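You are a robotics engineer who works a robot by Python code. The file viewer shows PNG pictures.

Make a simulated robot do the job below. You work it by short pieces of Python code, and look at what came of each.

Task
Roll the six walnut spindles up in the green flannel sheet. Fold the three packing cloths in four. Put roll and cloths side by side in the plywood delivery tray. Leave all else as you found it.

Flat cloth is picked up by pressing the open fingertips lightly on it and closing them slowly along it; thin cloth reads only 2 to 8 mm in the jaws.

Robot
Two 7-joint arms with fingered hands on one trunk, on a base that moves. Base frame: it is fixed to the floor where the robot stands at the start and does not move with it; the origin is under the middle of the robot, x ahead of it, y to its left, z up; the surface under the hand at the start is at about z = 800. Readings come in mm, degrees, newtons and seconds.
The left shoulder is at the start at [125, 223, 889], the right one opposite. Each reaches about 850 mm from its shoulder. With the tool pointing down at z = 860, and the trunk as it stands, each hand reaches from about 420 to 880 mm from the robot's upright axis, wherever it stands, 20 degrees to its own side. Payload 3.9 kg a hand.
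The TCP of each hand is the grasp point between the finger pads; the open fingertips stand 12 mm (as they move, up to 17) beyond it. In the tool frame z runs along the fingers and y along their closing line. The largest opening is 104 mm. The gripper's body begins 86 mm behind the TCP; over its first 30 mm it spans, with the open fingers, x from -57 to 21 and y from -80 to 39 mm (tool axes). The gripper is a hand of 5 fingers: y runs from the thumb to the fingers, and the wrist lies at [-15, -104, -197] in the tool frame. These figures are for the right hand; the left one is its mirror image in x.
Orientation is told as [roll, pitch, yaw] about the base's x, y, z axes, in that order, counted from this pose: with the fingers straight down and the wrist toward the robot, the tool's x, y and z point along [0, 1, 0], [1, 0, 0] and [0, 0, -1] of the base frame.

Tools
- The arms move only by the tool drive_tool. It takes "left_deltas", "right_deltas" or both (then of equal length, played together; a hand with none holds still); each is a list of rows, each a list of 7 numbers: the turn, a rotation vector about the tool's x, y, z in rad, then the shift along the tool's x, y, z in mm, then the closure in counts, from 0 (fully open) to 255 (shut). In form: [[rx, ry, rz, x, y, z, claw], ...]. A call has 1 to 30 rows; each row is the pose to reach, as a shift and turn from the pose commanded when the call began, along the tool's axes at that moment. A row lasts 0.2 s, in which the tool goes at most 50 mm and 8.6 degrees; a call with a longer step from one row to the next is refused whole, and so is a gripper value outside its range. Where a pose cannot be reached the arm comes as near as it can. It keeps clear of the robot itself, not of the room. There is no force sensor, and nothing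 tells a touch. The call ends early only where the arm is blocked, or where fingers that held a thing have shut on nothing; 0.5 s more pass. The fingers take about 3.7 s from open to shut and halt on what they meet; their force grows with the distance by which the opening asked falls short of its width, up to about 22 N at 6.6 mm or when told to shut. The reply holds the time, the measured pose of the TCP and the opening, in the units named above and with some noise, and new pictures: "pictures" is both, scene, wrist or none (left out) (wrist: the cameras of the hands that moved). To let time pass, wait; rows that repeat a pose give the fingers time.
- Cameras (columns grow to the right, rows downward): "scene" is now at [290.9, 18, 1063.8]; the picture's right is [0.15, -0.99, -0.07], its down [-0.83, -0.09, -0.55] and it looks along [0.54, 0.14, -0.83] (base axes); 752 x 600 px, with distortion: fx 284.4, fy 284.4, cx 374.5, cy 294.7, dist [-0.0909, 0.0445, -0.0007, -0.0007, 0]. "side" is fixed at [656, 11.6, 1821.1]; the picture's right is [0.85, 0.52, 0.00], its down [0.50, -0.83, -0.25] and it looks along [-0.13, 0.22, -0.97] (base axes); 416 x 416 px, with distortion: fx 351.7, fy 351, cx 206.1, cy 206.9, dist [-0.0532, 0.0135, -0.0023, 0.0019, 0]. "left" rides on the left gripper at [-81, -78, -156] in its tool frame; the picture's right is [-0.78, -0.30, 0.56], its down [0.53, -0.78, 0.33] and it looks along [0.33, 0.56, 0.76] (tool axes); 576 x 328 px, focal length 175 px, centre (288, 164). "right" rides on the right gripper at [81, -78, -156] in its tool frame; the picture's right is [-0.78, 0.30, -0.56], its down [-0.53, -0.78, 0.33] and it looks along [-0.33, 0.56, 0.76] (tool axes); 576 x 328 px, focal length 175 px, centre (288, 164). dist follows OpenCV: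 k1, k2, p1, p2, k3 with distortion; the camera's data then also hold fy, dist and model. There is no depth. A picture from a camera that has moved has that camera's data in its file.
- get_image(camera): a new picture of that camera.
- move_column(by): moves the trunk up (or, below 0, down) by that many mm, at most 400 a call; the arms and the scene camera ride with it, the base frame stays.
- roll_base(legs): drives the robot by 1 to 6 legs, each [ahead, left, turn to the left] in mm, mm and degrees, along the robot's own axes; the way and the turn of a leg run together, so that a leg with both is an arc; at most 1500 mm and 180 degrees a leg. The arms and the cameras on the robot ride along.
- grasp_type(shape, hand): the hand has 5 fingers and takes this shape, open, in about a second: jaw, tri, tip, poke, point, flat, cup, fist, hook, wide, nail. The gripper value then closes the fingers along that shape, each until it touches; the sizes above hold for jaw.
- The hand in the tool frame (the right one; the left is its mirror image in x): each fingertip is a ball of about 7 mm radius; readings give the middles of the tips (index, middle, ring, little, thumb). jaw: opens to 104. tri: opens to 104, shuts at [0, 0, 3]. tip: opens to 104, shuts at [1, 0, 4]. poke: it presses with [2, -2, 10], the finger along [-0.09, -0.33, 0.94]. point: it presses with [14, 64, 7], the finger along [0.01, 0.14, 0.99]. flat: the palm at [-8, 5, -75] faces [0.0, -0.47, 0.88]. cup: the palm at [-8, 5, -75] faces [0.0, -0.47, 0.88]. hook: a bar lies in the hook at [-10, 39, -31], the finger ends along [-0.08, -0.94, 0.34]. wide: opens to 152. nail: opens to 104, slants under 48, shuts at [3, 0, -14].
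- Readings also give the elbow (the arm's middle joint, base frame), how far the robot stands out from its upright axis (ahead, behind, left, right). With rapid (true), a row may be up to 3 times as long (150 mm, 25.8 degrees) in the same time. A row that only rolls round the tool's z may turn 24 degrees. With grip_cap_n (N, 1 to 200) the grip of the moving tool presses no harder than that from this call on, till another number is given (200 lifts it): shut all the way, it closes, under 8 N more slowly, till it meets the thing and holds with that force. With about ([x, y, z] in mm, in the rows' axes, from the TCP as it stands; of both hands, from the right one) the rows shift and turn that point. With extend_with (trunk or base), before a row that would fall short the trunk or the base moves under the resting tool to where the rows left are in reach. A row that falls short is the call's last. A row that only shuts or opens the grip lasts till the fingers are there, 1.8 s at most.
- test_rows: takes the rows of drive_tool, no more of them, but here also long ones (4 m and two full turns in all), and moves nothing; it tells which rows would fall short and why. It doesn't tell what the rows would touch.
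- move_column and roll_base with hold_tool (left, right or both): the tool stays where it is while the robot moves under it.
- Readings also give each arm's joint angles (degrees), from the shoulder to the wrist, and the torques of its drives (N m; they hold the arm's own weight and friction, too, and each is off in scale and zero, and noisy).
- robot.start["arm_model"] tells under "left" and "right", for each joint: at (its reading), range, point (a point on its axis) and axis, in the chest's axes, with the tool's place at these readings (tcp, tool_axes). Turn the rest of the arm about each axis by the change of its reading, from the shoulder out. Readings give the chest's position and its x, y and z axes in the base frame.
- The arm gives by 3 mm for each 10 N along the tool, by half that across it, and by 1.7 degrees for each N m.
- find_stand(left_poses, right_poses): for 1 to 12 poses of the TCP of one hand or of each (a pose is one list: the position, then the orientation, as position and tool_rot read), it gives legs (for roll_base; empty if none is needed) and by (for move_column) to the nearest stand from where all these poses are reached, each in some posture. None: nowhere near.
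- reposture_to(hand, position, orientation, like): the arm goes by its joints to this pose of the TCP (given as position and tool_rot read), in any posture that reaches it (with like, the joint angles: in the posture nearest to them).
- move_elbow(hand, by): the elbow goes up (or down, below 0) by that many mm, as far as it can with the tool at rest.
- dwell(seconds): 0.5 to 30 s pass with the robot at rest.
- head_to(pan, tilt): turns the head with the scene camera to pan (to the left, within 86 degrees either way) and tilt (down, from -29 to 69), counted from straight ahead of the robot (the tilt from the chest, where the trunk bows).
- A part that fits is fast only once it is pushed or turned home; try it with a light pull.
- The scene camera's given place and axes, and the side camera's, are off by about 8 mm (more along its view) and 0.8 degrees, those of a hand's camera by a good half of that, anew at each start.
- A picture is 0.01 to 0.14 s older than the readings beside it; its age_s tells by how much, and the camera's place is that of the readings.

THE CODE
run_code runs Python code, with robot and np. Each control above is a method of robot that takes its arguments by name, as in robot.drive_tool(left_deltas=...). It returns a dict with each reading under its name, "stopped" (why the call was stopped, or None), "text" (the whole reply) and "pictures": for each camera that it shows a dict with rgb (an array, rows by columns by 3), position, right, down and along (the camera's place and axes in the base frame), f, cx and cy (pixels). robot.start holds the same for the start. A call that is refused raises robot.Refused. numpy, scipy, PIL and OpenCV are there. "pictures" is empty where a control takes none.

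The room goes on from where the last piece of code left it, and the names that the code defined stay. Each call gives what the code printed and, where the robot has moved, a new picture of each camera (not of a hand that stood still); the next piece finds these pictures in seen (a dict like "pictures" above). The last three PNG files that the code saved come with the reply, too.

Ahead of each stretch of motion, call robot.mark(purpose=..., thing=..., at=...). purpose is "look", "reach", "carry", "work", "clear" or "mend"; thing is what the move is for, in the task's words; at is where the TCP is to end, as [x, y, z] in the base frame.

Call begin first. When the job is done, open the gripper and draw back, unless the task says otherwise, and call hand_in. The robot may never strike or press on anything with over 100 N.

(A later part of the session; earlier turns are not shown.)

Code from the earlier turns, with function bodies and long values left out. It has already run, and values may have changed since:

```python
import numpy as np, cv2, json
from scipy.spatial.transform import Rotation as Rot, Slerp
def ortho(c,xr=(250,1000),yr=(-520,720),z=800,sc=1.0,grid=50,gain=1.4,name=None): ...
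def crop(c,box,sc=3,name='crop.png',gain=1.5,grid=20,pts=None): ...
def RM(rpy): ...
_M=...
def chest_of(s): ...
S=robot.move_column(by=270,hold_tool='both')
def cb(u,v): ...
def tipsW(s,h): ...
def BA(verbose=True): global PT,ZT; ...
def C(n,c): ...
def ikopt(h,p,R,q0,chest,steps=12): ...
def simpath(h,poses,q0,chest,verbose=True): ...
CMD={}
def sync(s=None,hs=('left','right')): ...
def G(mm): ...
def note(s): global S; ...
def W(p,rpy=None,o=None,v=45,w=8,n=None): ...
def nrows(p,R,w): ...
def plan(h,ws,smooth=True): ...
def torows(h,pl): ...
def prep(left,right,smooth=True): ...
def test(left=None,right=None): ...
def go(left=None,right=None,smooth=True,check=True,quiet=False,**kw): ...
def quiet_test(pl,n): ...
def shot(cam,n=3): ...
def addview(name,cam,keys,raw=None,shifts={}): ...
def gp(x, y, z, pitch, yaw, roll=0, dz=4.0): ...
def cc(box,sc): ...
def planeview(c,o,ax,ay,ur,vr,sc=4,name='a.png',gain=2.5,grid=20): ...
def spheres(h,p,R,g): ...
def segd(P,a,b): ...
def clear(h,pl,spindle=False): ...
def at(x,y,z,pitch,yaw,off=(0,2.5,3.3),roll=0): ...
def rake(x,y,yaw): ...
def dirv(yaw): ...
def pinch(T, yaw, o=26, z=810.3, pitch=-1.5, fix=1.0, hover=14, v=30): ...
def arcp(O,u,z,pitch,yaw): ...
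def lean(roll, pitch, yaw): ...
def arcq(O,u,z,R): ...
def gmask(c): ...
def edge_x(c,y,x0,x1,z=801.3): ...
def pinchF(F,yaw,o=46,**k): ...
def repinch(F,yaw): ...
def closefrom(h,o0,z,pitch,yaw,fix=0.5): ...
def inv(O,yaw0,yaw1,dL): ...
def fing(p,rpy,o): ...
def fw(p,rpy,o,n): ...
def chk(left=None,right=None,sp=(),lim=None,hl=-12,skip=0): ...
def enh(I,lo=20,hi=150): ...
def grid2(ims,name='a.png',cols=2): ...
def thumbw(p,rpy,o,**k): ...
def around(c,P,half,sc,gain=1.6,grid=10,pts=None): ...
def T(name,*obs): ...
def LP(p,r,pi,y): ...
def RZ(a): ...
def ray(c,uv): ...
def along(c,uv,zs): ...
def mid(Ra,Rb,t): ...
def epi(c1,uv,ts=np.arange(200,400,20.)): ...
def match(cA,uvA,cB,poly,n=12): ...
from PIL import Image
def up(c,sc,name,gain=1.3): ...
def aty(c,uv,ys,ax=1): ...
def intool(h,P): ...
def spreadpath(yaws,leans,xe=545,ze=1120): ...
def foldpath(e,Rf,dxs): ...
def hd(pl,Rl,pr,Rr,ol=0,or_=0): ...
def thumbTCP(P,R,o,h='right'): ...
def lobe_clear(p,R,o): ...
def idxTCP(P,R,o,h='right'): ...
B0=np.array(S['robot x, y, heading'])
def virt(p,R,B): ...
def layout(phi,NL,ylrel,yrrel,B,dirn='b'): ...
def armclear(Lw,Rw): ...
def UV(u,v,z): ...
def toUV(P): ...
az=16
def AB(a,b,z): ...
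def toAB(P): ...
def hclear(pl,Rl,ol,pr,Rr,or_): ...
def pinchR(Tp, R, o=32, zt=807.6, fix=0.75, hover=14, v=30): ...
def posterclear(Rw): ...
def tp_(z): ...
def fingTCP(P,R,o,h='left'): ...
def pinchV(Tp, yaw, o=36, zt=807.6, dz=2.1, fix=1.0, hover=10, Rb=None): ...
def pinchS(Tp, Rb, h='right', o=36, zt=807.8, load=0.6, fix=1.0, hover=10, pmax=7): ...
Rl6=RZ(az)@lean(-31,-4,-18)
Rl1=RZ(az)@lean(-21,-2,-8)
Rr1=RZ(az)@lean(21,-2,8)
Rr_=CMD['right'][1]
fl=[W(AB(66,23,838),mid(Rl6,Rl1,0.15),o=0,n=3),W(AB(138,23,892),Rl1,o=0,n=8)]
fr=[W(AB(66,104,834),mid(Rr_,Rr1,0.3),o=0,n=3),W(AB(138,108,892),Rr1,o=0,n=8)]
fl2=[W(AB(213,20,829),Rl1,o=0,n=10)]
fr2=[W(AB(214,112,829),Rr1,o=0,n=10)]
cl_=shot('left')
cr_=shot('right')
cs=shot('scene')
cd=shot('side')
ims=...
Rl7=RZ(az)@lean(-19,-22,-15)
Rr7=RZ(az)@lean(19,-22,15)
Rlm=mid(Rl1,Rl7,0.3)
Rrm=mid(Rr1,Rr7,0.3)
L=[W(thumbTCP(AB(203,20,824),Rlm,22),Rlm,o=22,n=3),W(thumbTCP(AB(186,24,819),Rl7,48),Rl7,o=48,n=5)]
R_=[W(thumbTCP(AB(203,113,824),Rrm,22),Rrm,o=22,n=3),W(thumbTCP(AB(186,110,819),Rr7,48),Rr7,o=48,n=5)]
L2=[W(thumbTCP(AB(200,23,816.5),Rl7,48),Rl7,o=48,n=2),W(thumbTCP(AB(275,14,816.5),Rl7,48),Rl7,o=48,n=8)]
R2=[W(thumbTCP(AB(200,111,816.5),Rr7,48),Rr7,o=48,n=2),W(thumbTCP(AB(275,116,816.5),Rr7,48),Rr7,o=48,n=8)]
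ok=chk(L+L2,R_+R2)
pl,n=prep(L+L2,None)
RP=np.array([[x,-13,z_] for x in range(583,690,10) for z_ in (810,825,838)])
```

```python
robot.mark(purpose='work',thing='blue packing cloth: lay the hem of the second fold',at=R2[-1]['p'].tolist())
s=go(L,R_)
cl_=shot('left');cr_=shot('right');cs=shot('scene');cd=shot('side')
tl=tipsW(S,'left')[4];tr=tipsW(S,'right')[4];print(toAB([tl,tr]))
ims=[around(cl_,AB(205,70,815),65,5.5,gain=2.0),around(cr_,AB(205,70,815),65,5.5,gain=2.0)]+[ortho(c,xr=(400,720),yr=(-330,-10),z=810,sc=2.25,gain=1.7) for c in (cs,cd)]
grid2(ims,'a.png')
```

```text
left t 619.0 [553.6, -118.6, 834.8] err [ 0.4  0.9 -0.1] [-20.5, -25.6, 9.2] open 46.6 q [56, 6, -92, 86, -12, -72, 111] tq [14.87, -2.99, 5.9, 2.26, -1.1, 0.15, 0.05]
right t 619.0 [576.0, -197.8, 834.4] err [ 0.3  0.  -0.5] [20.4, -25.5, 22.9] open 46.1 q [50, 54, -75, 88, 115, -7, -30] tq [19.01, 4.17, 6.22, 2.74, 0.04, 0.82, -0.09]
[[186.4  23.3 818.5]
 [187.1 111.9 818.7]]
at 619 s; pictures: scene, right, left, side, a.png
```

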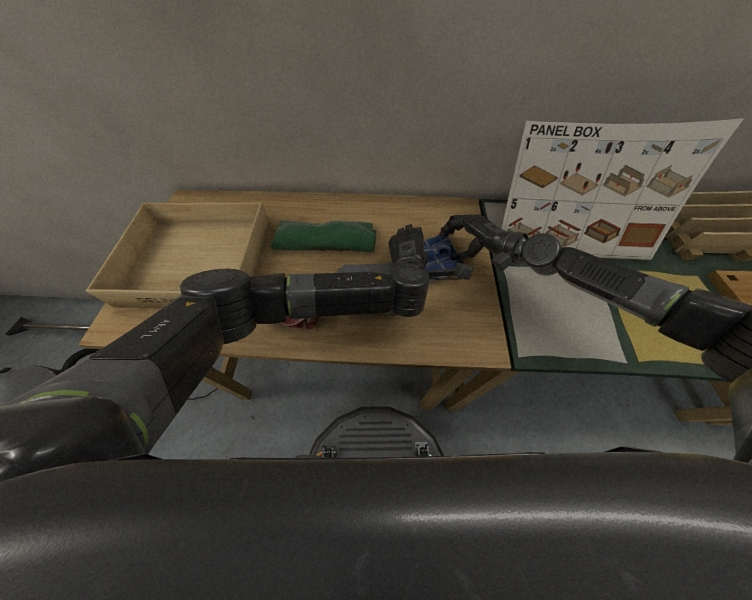

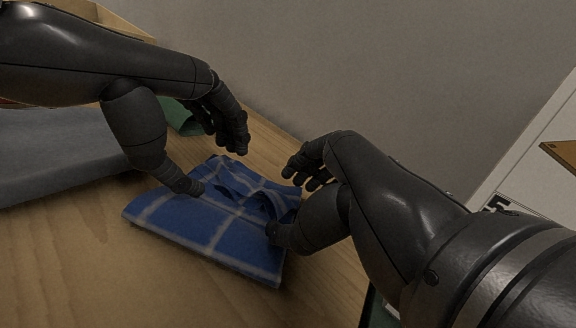

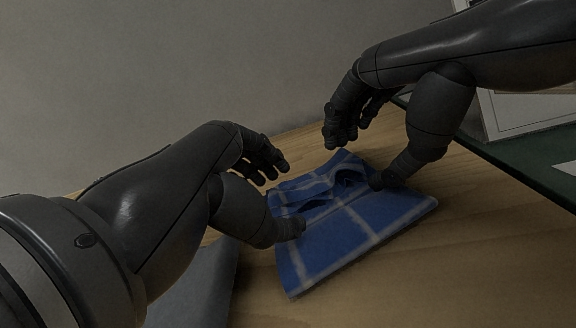

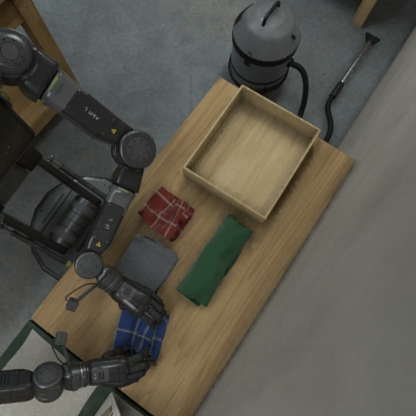

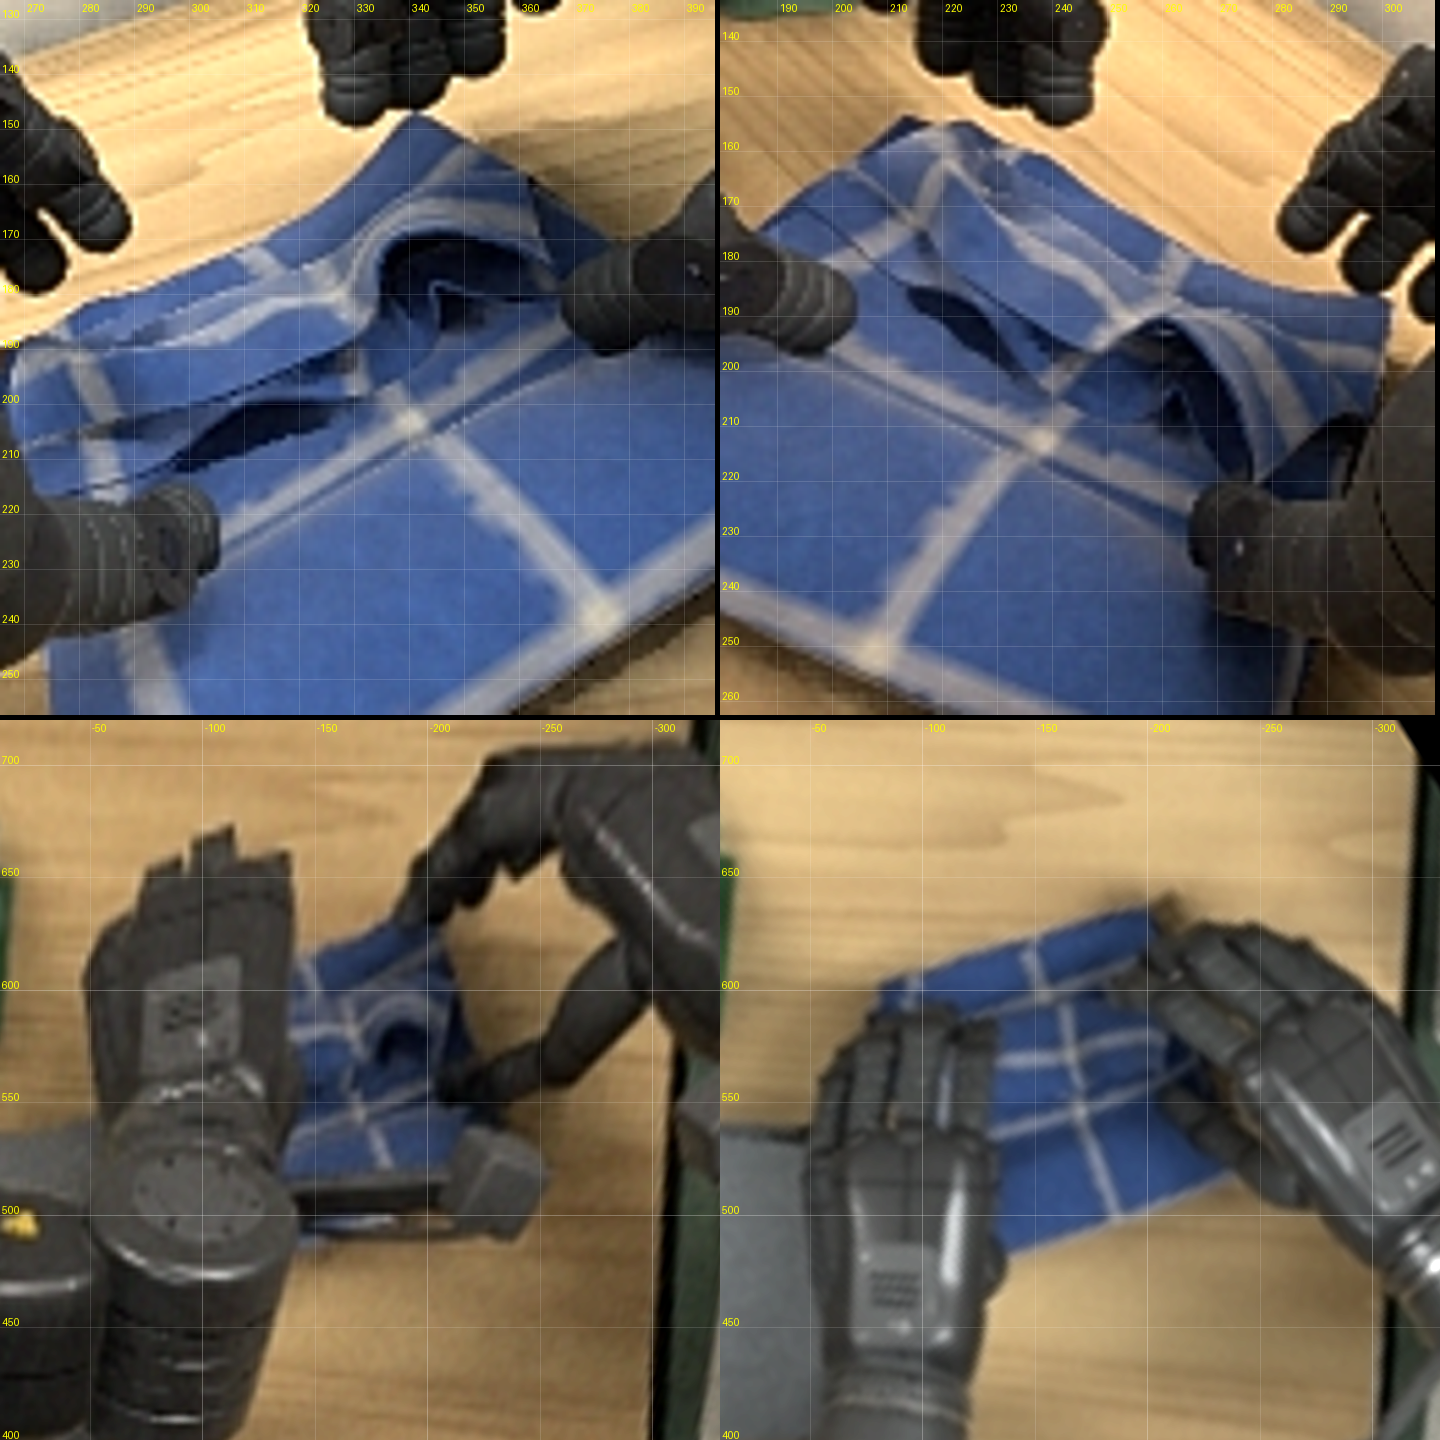

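```python
cl_=shot('left',8);cr_=shot('right',8)
for nm,a_,b_ in [('cross',(340,203),(238,212.5)),('crease cross',(375,238),(208,252)),('big arch top',(346,169),(262,190.5)),('small arch top',(345,178),(262,203)),('arch2 right',(326,199.5),(235,202)),('arch2 left',(296,212),(213,185)),('outer hem stripe',(331,199),(238,204)),('inner hem stripe',(329,190),(245,197)),('corner R',(366,181),(276,220)),('far R',(341,147),(301,187)),('inner L stripe',(283,204),(216,175)),('outer L stripe',(286,214),(206,179))]:
    p=T(nm,(cl_,a_),(cr_,b_));print('   ',toAB(p))
ims=[crop(cl_,(262,140,382,230),12,None,2.2,10),crop(cr_,(185,145,305,235),12,None,2.2,10)]
ims[0].save('a.png');ims[1].save('b.png')
```

```text
cross [ 544.9 -168.5  807.7] [1.5, 1.5]
    [[191.8  71.2 807.7]]
crease cross [ 497.1 -184.1  814. ] [1.7, 1.7]
    [[141.5  72.9 814. ]]
big arch top [ 550.8 -182.   845.4] [0.4, 0.4]
    [[193.7  85.8 845.4]]
small arch top [ 563.3 -181.6  821.7] [1.7, 1.7]
    [[205.8  88.8 821.7]]
arch2 right [ 552.3 -156.2  808.9] [2.3, 2.3]
    [[202.2  61.3 808.9]]
arch2 left [ 552.3 -119.9  804. ] [1.1, 1.1]
    [[212.2  26.4 804. ]]
outer hem stripe [ 551.5 -161.1  809.6] [1.6, 1.6]
    [[200.1  65.8 809.6]]
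inner hem stripe [ 559.2 -161.9  815.8] [1.2, 1.2]
    [[207.3  68.7 815.8]]
corner R [ 568.6 -202.7  806.7] [0.0, 0.0]
    [[205.1 110.5 806.7]]
far R [ 636.5 -195.6  815.3] [1.1, 1.1]
    [[272.3 122.4 815.3]]
inner L stripe [ 569.8 -104.4  802. ] [2.7, 2.7]
    [[233.3  16.3 802. ]]
outer L stripe [ 550.9 -108.9  806.1] [1.4, 1.4]
    [[213.9  15.5 806.1]]
at 619 s; pictures: a.png, b.png
```

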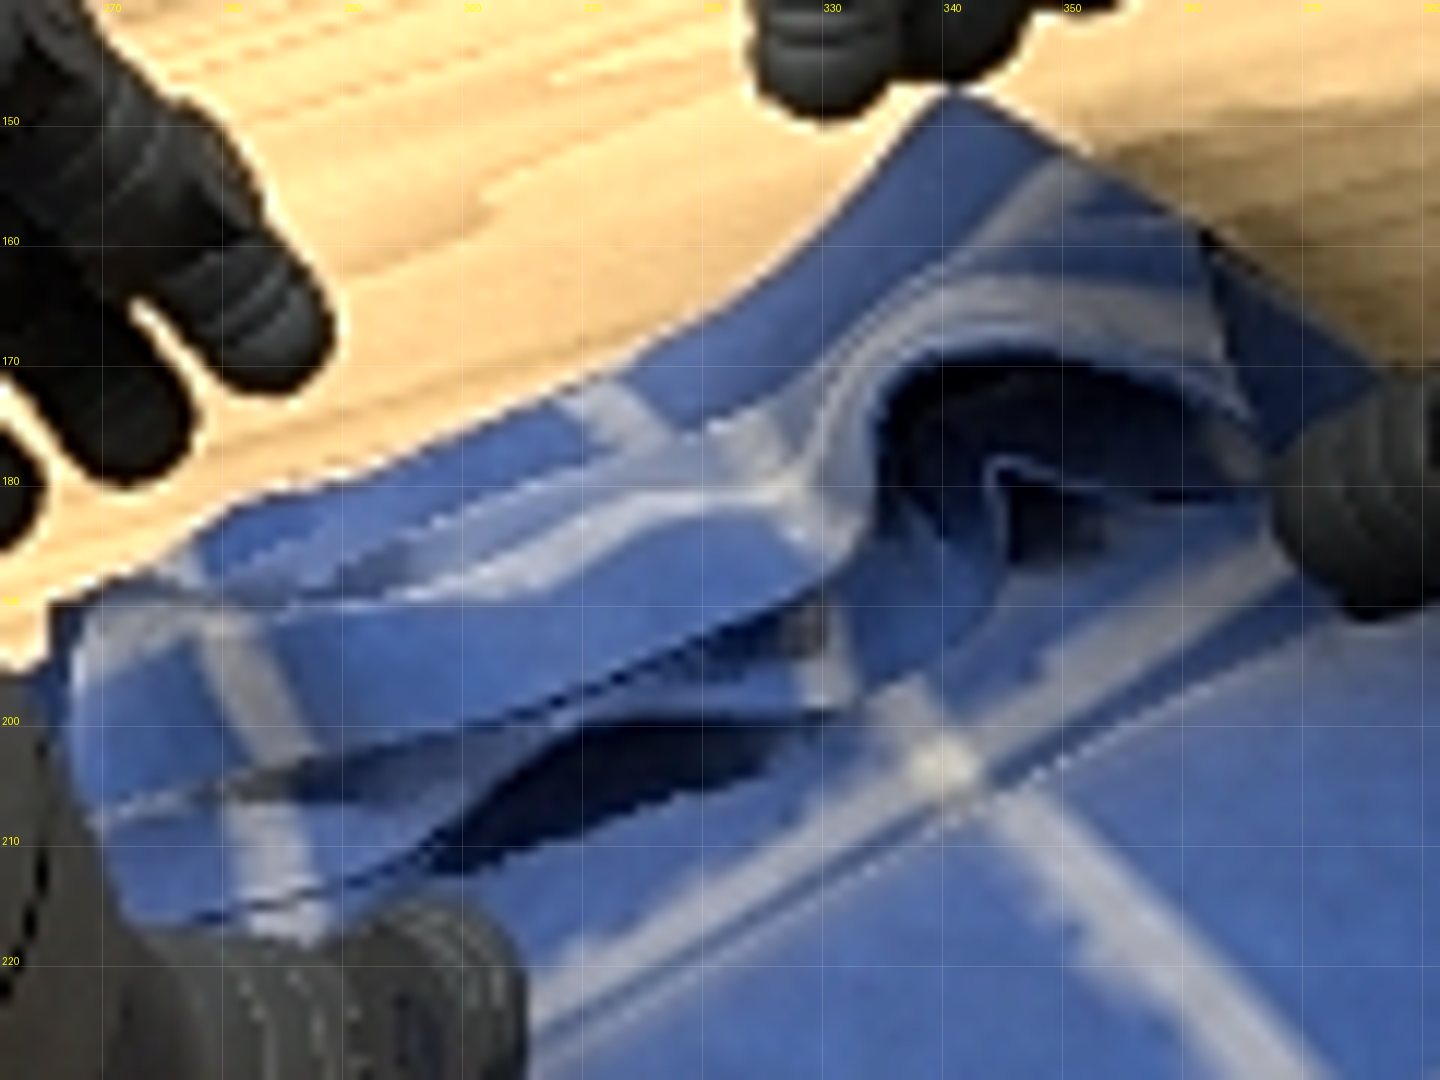

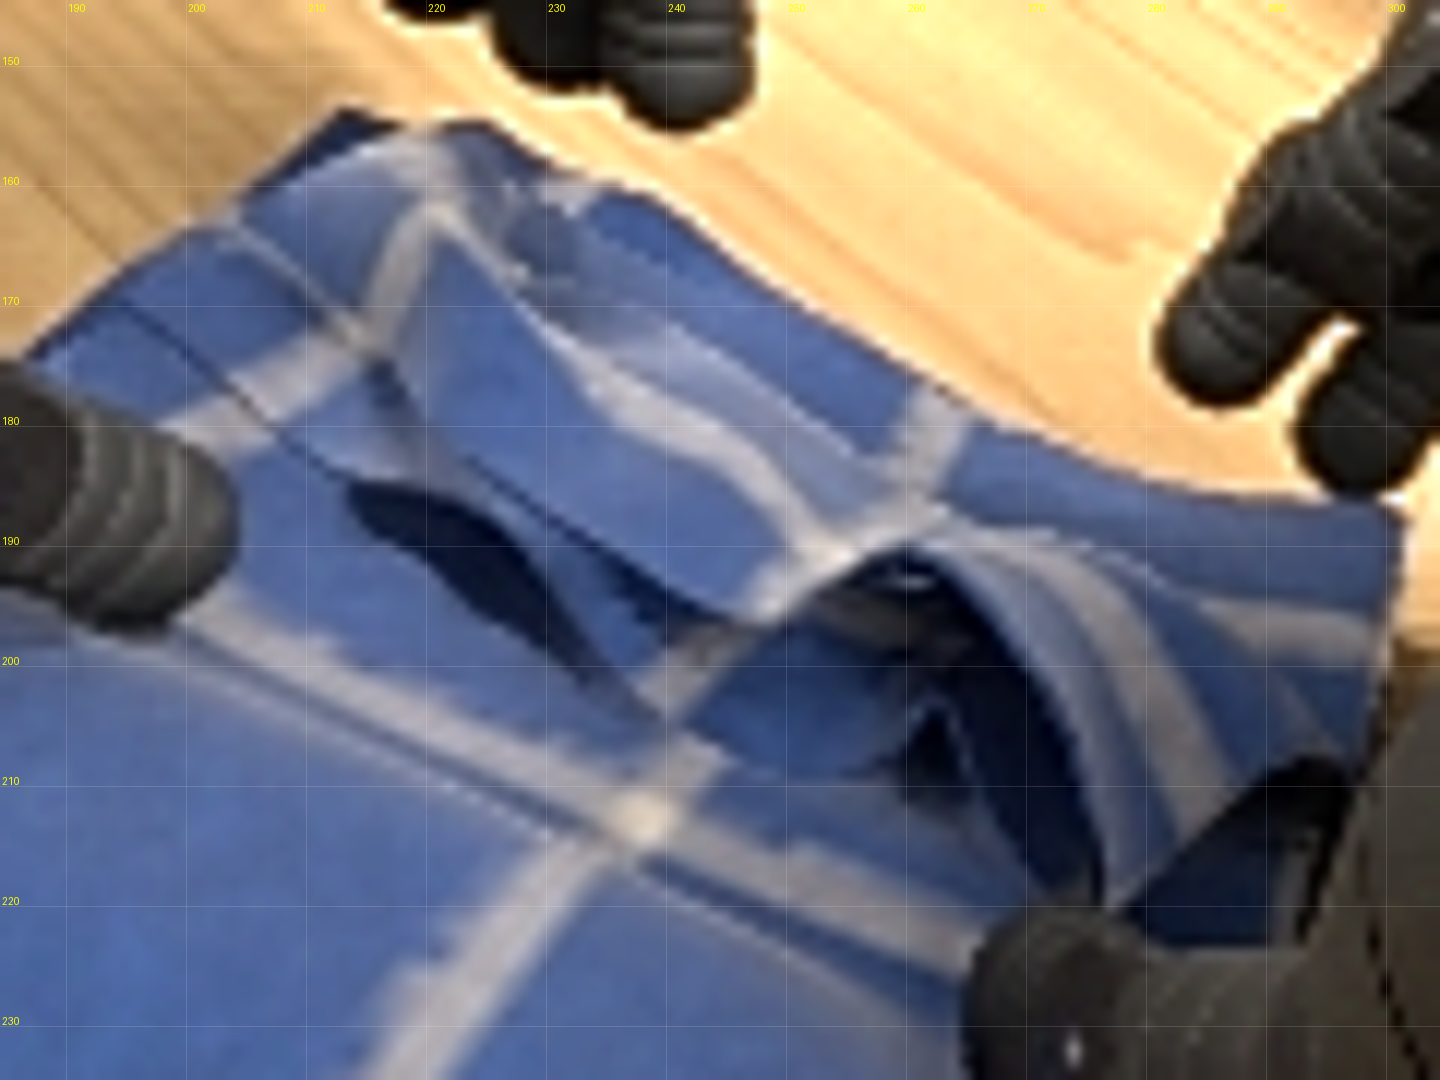

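```python
L=[W(thumbTCP(AB(186,10,819),Rl7,48),Rl7,o=48,n=3)]
R_=[W(thumbTCP(AB(191,96,815.5),Rr7,48),Rr7,o=48,n=3),W(thumbTCP(AB(215,95,814.5),Rr7,48),Rr7,o=48,n=4),W(thumbTCP(AB(245,100,817),Rr7,48),Rr7,o=48,n=4)]
L+= [W(None,Rl7,o=48,n=8)]
ok=chk(L,R_)
if ok:
    s=go(L,R_)
    cl_=shot('left');cr_=shot('right')
    ims=[around(cl_,AB(225,70,815),65,5.5,gain=2.0),around(cr_,AB(225,70,815),65,5.5,gain=2.0)]
    grid2(ims,'a.png')
```

```text
left {'tray': (300.3, 3), 'wall': (216.9, 1), 'table': (11.1, 11)}
right {'tray': (429.8, 11), 'wall': (111.5, 11), 'table': (6.6, 7)}
hands 11 
11 rows: every row is in reach
left t 621.8 [550.4, -105.3, 835.1] err [1.1 0.7 0.2] [-20.5, -25.5, 9.2] open 46.8 q [56, 8, -92, 88, -12, -72, 111] tq [15.03, -2.74, 5.91, 2.6, -1.14, 0.07, 0.03]
right t 621.8 [630.5, -171.1, 832.6] err [ 0.9  0.8 -0.3] [20.6, -25.5, 22.8] open 46.1 q [53, 44, -72, 75, 114, -12, -32] tq [21.07, 3.39, 6.26, 3.47, 0.04, 0.96, -0.1]
at 622 s; pictures: scene, right, left, side, a.png
```

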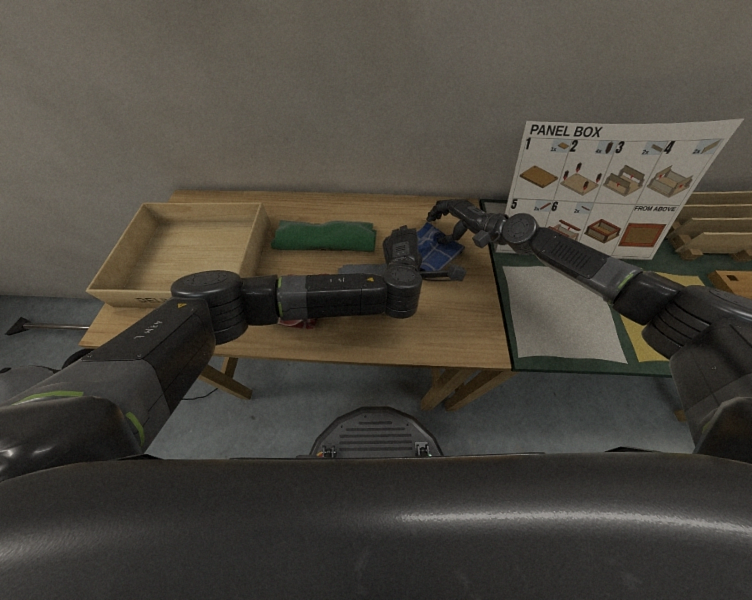

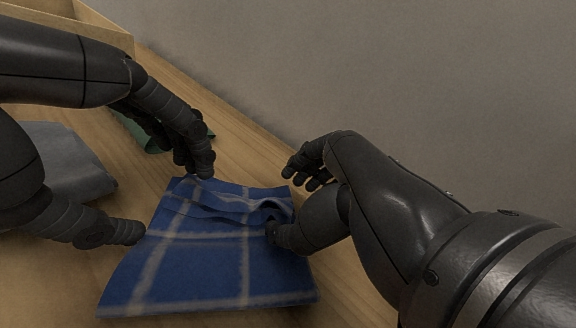

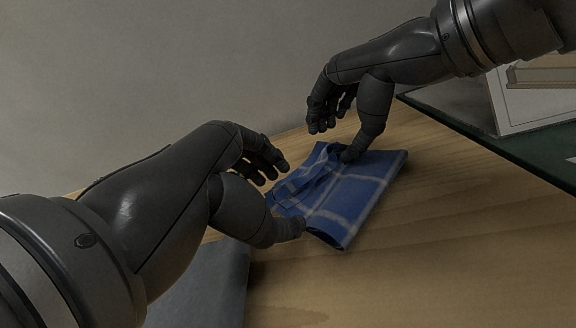

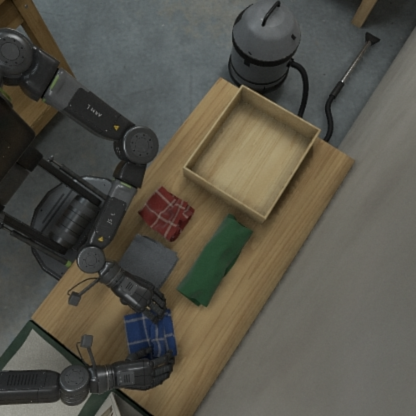

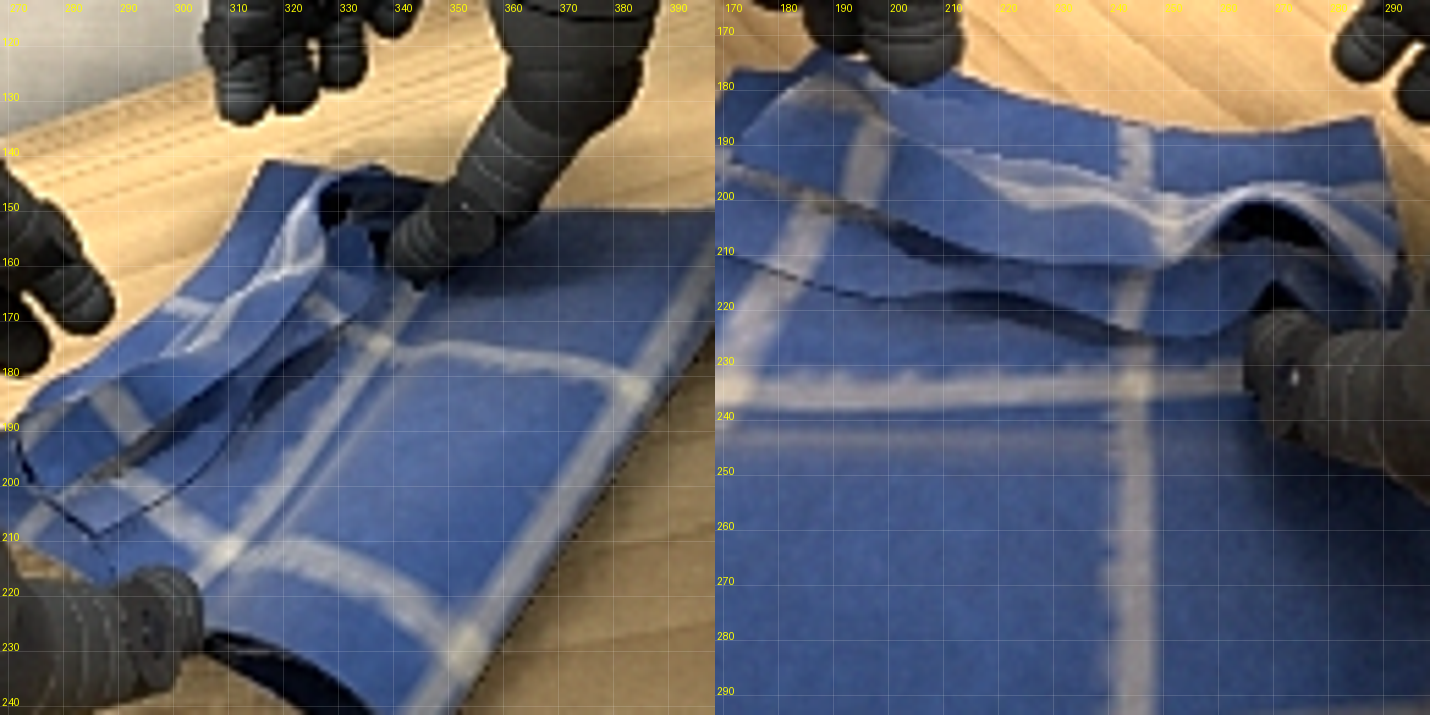

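```python
cl_=shot('left',8);cr_=shot('right',8);cd=shot('side',6);cs=shot('scene',4)
P={}
for nm,a_,b_ in [('crossR',(337,174),(245,233.5)),('crossL',(310,212),(170,234)),('creaseR',(383,182),(244,302)),('creaseL',(353,229),(131,310)),('small arch',(335.5,153.5),(270,215)),('outer stripe',(331.5,170.5),(244,225)),('farR',(316.5,141),(287,185)),('cornerNR',(408,150),(317,298))]:
    P[nm]=T(nm,(cl_,a_),(cr_,b_));print('   ',toAB(P[nm]))
print(tipsW(S,'left')[4],tipsW(S,'right')[4])
ims=[ortho(c,xr=(420,740),yr=(-300,20),z=810,sc=2.25,gain=1.9) for c in (cl_,cr_,cs,cd)]
grid2(ims,'a.png')
```

```text
crossR [ 584.6 -164.4  810.4] [1.9, 1.9]
    [[231.1  78.1 810.4]]
crossL [ 541.6 -123.3  807.3] [1.1, 1.1]
    [[201.   26.7 807.3]]
creaseR [ 544.  -200.8  818.6] [2.1, 2.1]
    [[182.  101.9 818.6]]
creaseL [ 502.6 -158.1  819.8] [1.4, 1.4]
    [[153.9  49.4 819.8]]
small arch [ 608.6 -171.1  823.8] [1.8, 1.8]
    [[252.2  91.2 823.8]]
outer stripe [ 586.4 -159.4  816.5] [1.9, 1.9]
    [[234.2  73.8 816.5]]
farR [ 673.9 -153.8  815.5] [1.7, 1.7]
    [[319.8  92.5 815.5]]
cornerNR [ 578.7 -241.6  820.5] [1.0, 1.0]
    [[204.1 150.7 820.5]]
[ 523.34006435 -110.74706641  818.83041641] [ 605.01891002 -180.03111495  816.16743357]
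at 622 s; pictures: a.png
```

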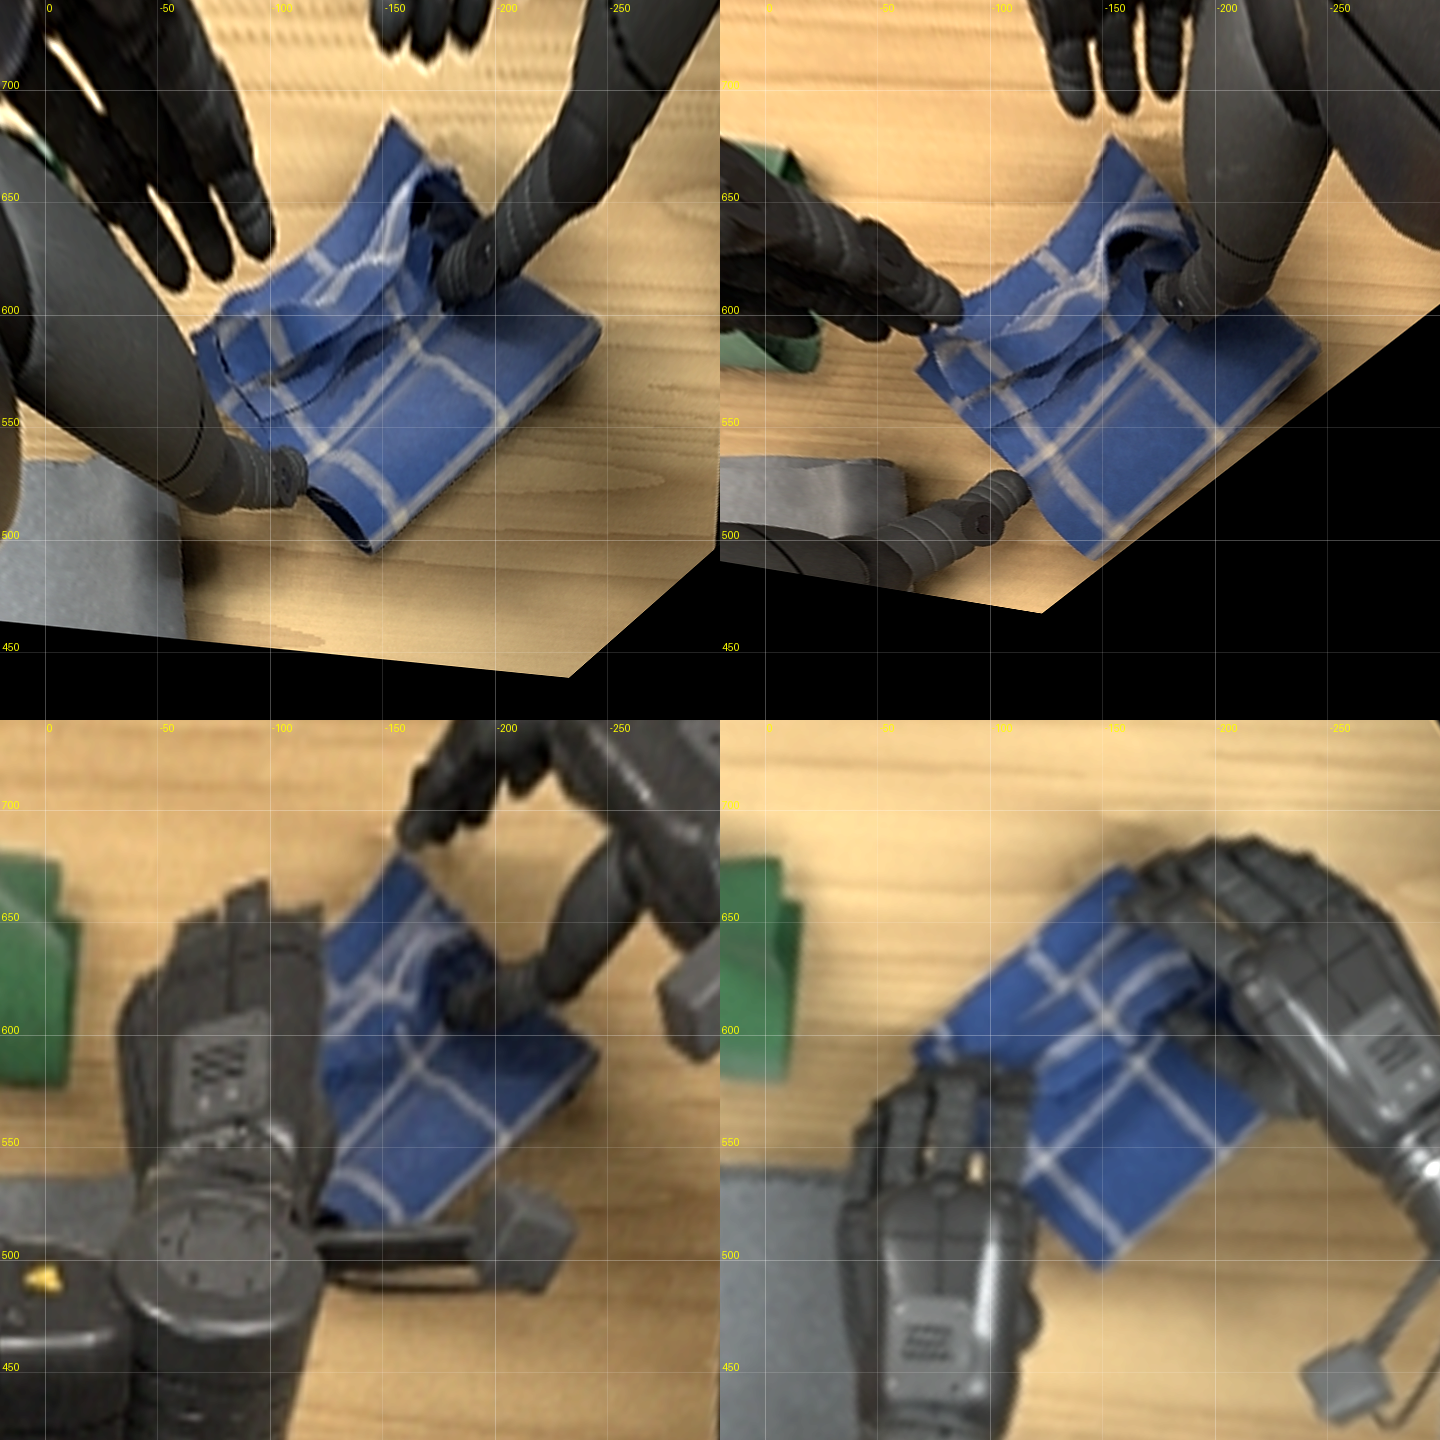

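```python
az2=44;C0=np.array([495,-145,0.]);a2=dirv(az2);b2=dirv(az2-90)
def CB(a,b,z): return C0+a2*a+b2*b+np.array([0,0,z])
def toCB(P):
    d=np.atleast_2d(np.array(P,float))-C0;return np.c_[d@a2,d@b2,d[:,2]].round(1)
def stroke(Tp,yaw,o0=12,o1=96,zt=810.2,zf=813.0,ln=4,step=7.5,hover=14,sg=1):
    Rb=RZ(yaw)@Rot.from_euler('x',ln*sg,degrees=True).as_matrix()
    def pose(oi):
        for pt in np.arange(3,-15,-0.1):
            R=Rb@RM([0,pt,0]);f=(R@np.array([-11*sg,oi/2+7.5,4.1]))[2];t=(R@np.array([0,-oi/2-7.5,2.7]))[2]
            if f-t>=zf-zt:break
        return thumbTCP([Tp[0],Tp[1],zt],R,oi),R
    p0,R0=pose(o0);down=[W(p0+[0,0,hover],R0,o=o0,v=30),W(p0,R0,o=o0,v=12)]
    n=int(np.ceil((o1-o0)/5.4));op=[W(*pose(o_),o=o_,n=1) for o_ in np.linspace(o0,o1,n+1)[1:]]
    return down,op
dn,op=stroke(CB(24,92,0),az2,hover=18)
pr0=CMD['right'][0];pl0=CMD['left'][0]
R_=[W(pr0+[0,0,16],Rr7,o=42,n=2),W(dn[0]['p']+[0,0,4],dn[0]['R'],o=13,n=7),W(dn[1]['p'],dn[1]['R'],o=12,n=6)]
RlW=RM([0,-5,-25])
L=[W(pl0+[-8,14,22],Rl7,o=48,n=2),W([470,0,900],RlW,o=48,n=7),W(None,RlW,o=48,n=6)]
ok=chk(L+[W(None,RlW,o=48,n=len(op))],R_+op);print(posterclear(R_+op));print(armclear(L,R_))
```

```text
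left {'tray': (246.4, 31), 'wall': (222.9, 1), 'table': (16.6, 1)}
right {'tray': (385.0, 31), 'wall': (103.4, 31), 'table': (2.2, 15)}
hands 43 
31 rows: every row is in reach
[48, 50, 52, 55, 58, 61, 65, 69, 73, 72, 71, 70, 68, 67, 66, 67, 68, 70, 71, 72, 73, 75, 76, 77, 79, 80, 81, 83, 84, 84, 84]
([121, 129, 144, 159, 174, 187, 200, 212, 223, 224, 226, 227, 227, 226, 225], {'left': [69, 31, -86, 116, 32, -71, 65], 'right': [54, 45, -70, 81, 84, -34, -20]})
at 622 s; pictures: scene, side
```

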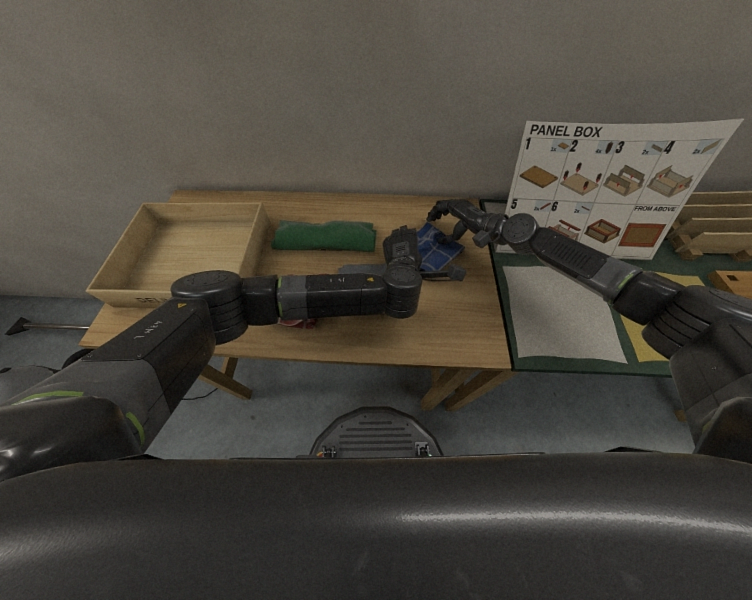

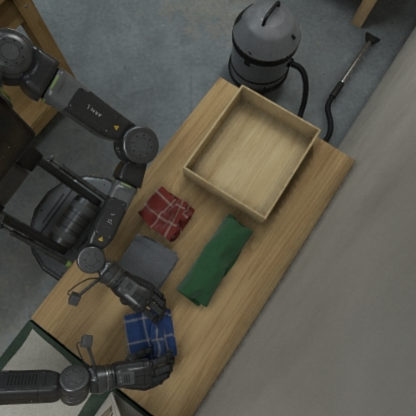

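```python
robot.mark(purpose='work',thing='blue packing cloth: stroke the hem flat',at=op[-1]['p'].tolist())
s=go(L,R_)
print(toCB(tipsW(S,'right')))
s=go(None,op,smooth=False)
print(toCB(tipsW(S,'right')))
cl_=shot('left');cr_=shot('right');cd=shot('side')
ims=[around(cl_,CB(75,65,810),60,6,gain=2.0),around(cr_,CB(75,65,810),80,4.5,gain=2.0)]+[ortho(c,xr=(420,740),yr=(-300,20),z=810,sc=2.25,gain=1.9) for c in (cl_,cd)]
grid2(ims,'a.png')
```

```text
left t 625.2 [470.4, 0.9, 900.3] err [0.4 0.9 0.3] [-0.4, -5.2, -25.0] open 46.8 q [77, 31, -95, 116, 33, -67, 72] tq [14.87, -0.15, 6.93, 0.69, -0.74, 0.44, 0.0]
right t 625.2 [586.4, -185.5, 817.1] err [0.8 0.4 1.8] [4.0, -10.3, 42.9] open 11.2 q [72, 46, -98, 81, 99, -21, -20] tq [20.77, 1.15, 4.99, 0.66, -0.18, 0.64, -0.11]
[[ 50.7  86.3 815.7]
 [ 51.5 103.5 814.6]
 [ 49.8 120.6 816.7]
 [ 49.8 137.2 828.3]
 [ 23.8  92.2 811.2]]
right t 628.9 [616.2, -155.5, 815.4] err [-0.   0.8 -0. ] [4.2, -2.5, 43.6] open 89.8 q [76, 36, -98, 70, 99, -31, -16] tq [25.45, 1.3, 5.63, 0.38, 0.02, 0.91, -0.02]
[[129.7  85.9 813. ]
 [129.7 103.3 812.9]
 [128.2 118.9 815.5]
 [128.9 136.3 829. ]
 [ 24.7  91.8 810.2]]
at 629 s; pictures: scene, right, left, side, a.png
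```

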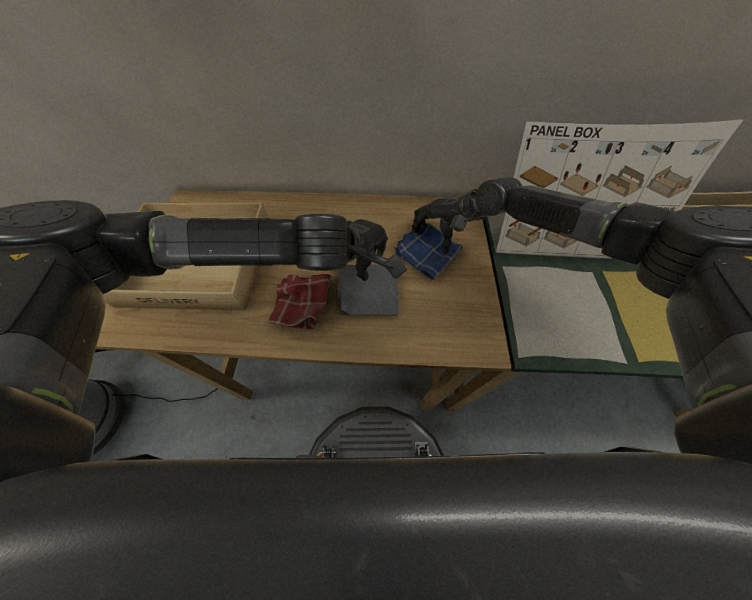

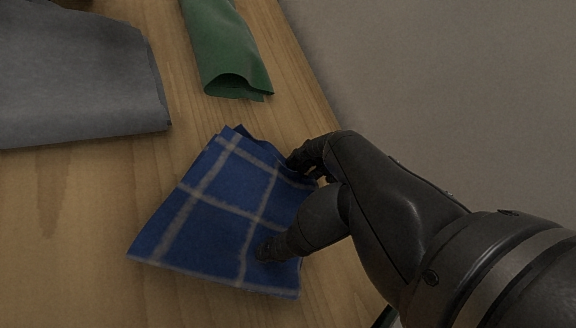

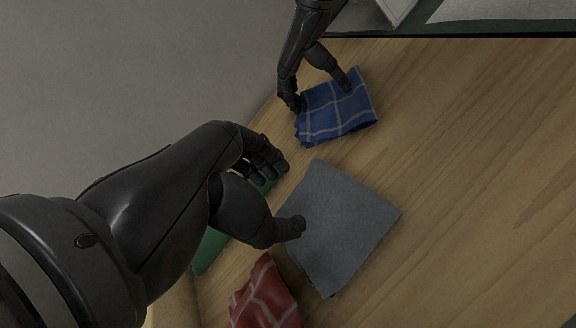

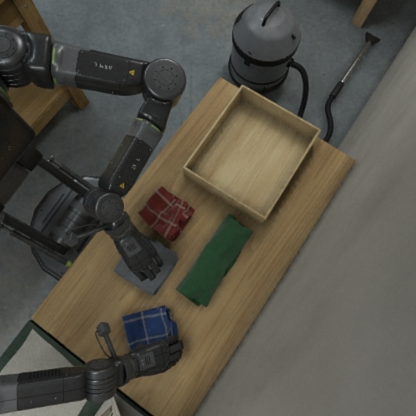

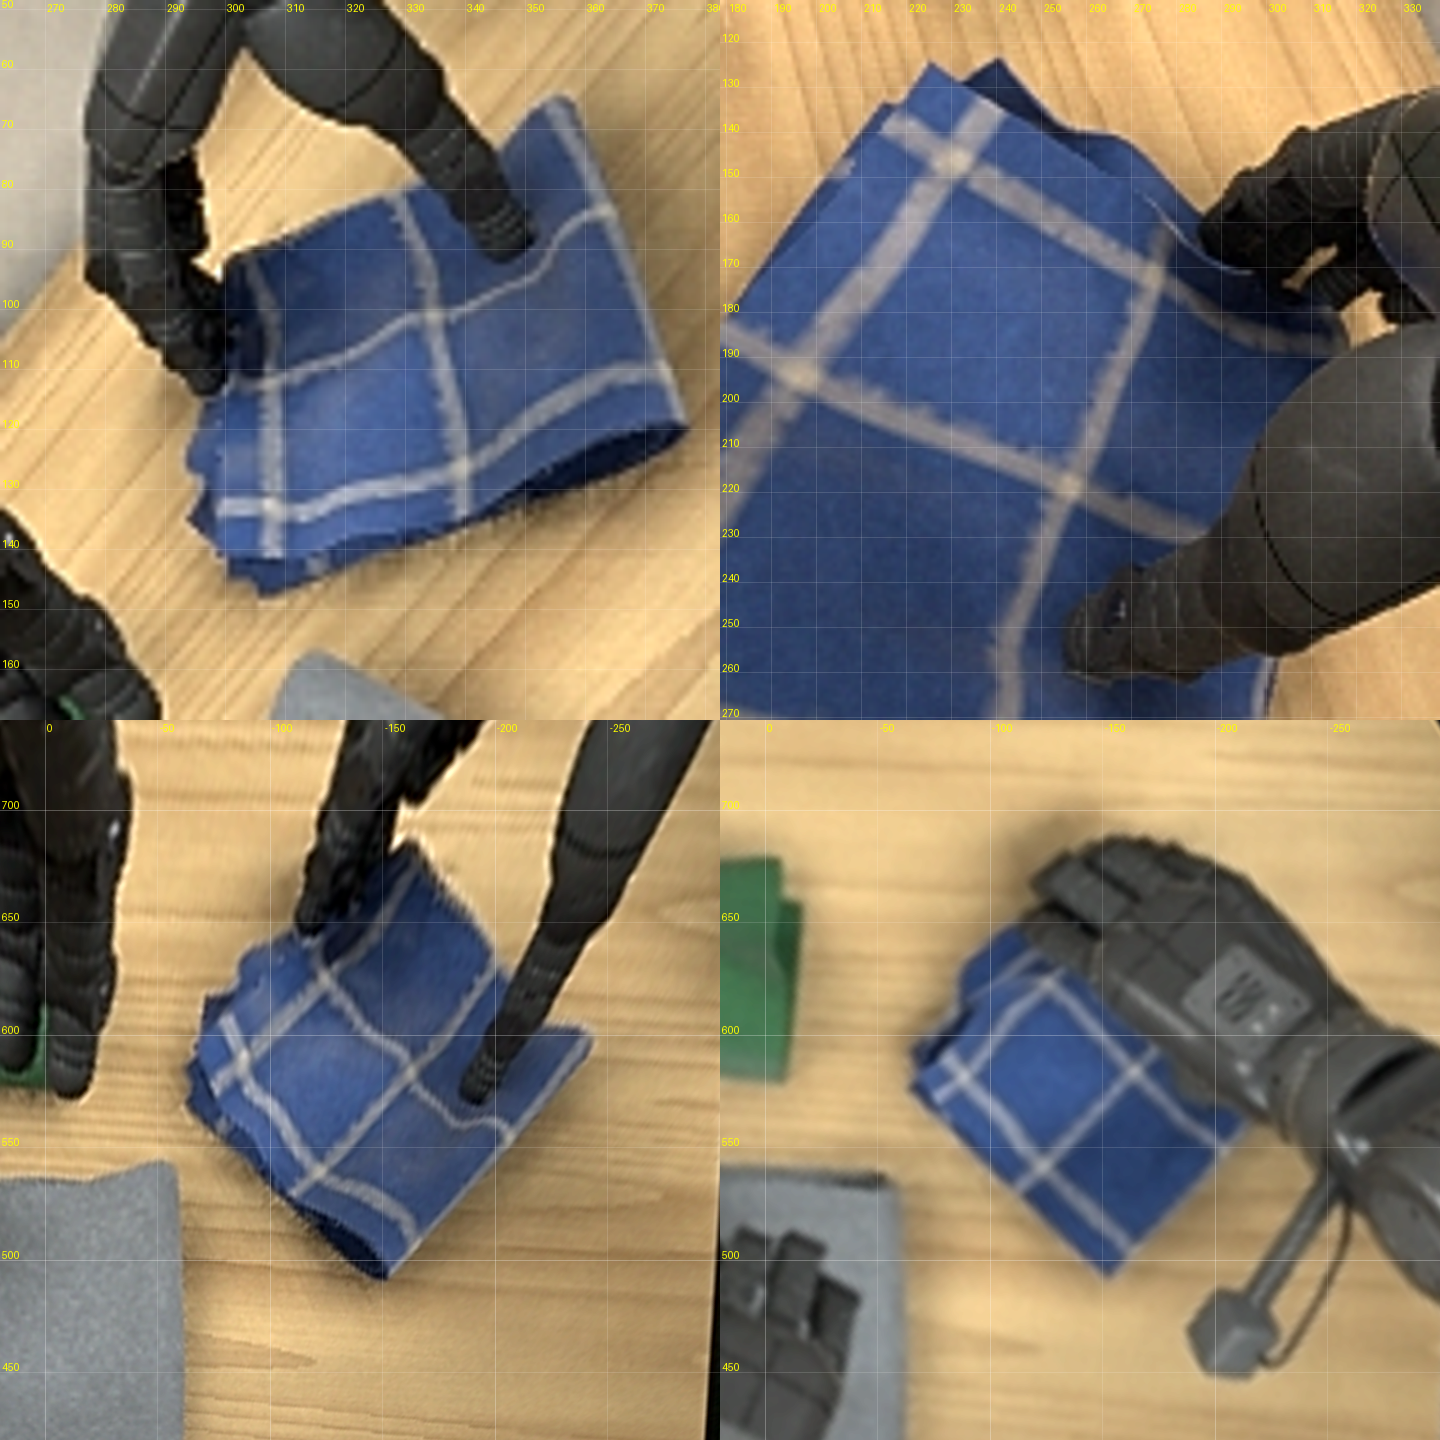

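```python
ch0=chest_of(S)
def chestAt(bx,by,hd=0,dz=0):
    Rz=RZ(hd-B0[2]);return Rz@(ch0[0]-[B0[0],B0[1],0])+[bx,by,dz],Rz@ch0[1]
seeds={'left':[[77,31,-95,116,33,-67,72],[70,40,-95,90,90,-30,0],[60,30,-70,80,120,-50,-50],[55,5,-90,90,10,-90,100]],'right':[[77,31,-95,116,33,-67,72],[76,36,-98,70,99,-31,-16],[60,30,-70,80,120,-50,-50],[55,5,-90,90,10,-90,100]]}
def margin(h,p,R,ch):
    best=(-99,None);rg=_M[h]['rg']
    for q0 in seeds[h]:
        q,e,a,_=ikopt(h,np.array(p,float),R,np.array(q0,float),ch,25)
        m=np.minimum(q-rg[:,0],rg[:,1]-q).min() if e<2 and a<1.5 else -e-a
        if m>best[0]:best=(m,q)
    return round(float(best[0]))
cases=[('R blue hi 90','right',(625,600,950),90),('R blue lo 90','right',(625,486,830),90),('R blue hi 0','right',(680,545,950),0),('R blue lo 0','right',(565,545,830),0),
('L near-left hi','left',(440,540,950),0),('L near-left lo','left',(555,540,830),0),('L red pick','left',(436,115,812),-90),('R roll pick','right',(633,124,813),0),
('R roll hi','right',(558,500,1000),90),('R roll lo','right',(558,345,822),90),('L mid hi','left',(500,440,950),0),('L mid lo','left',(620,440,830),0),('L mid -90 hi','left',(558,500,950),-90),('L mid -90 lo','left',(558,385,830),-90)]
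for nm,h,p,yw in cases:
    print(nm.ljust(16),[margin(h,p,RM([0,-3,yw]),chestAt(28,by)) for by in (200,250,300,350,400,450)])
cl_=shot('left',6);cr_=shot('right',6);cd=shot('side',6);cs=shot('scene',6)
ortho(cd,xr=(330,740),yr=(-280,300),z=812,sc=2.6,gain=1.7,name='a.png')
ortho(cs,xr=(330,740),yr=(-280,300),z=812,sc=2.6,gain=1.9,name='b.png')
```

```text
R blue hi 90     [-99, -99, -76, -50, -28, -16]
R blue lo 90     [-85, -60, -60, -31, -15, 5]
R blue hi 0      [-99, -99, -71, -38, -5, 14]
R blue lo 0      [-99, -99, -49, 4, 14, 24]
L near-left hi   [16, 12, 10, 10, 12, 15]
L near-left lo   [48, 45, 43, 43, 44, 45]
L red pick       [40, 32, 23, 14, 3, -45]
R roll pick      [45, 52, 58, 63, 65, 68]
R roll hi        [-39, -10, 12, 22, 31, 38]
R roll lo        [17, 26, 34, 41, 48, 54]
L mid hi         [23, 23, 24, 27, 31, 34]
L mid lo         [59, 58, 54, 47, 40, 32]
L mid -90 hi     [33, 38, 41, 44, 47, 49]
L mid -90 lo     [53, 56, 51, 45, 37, 30]
at 629 s; pictures: a.png, b.png
```

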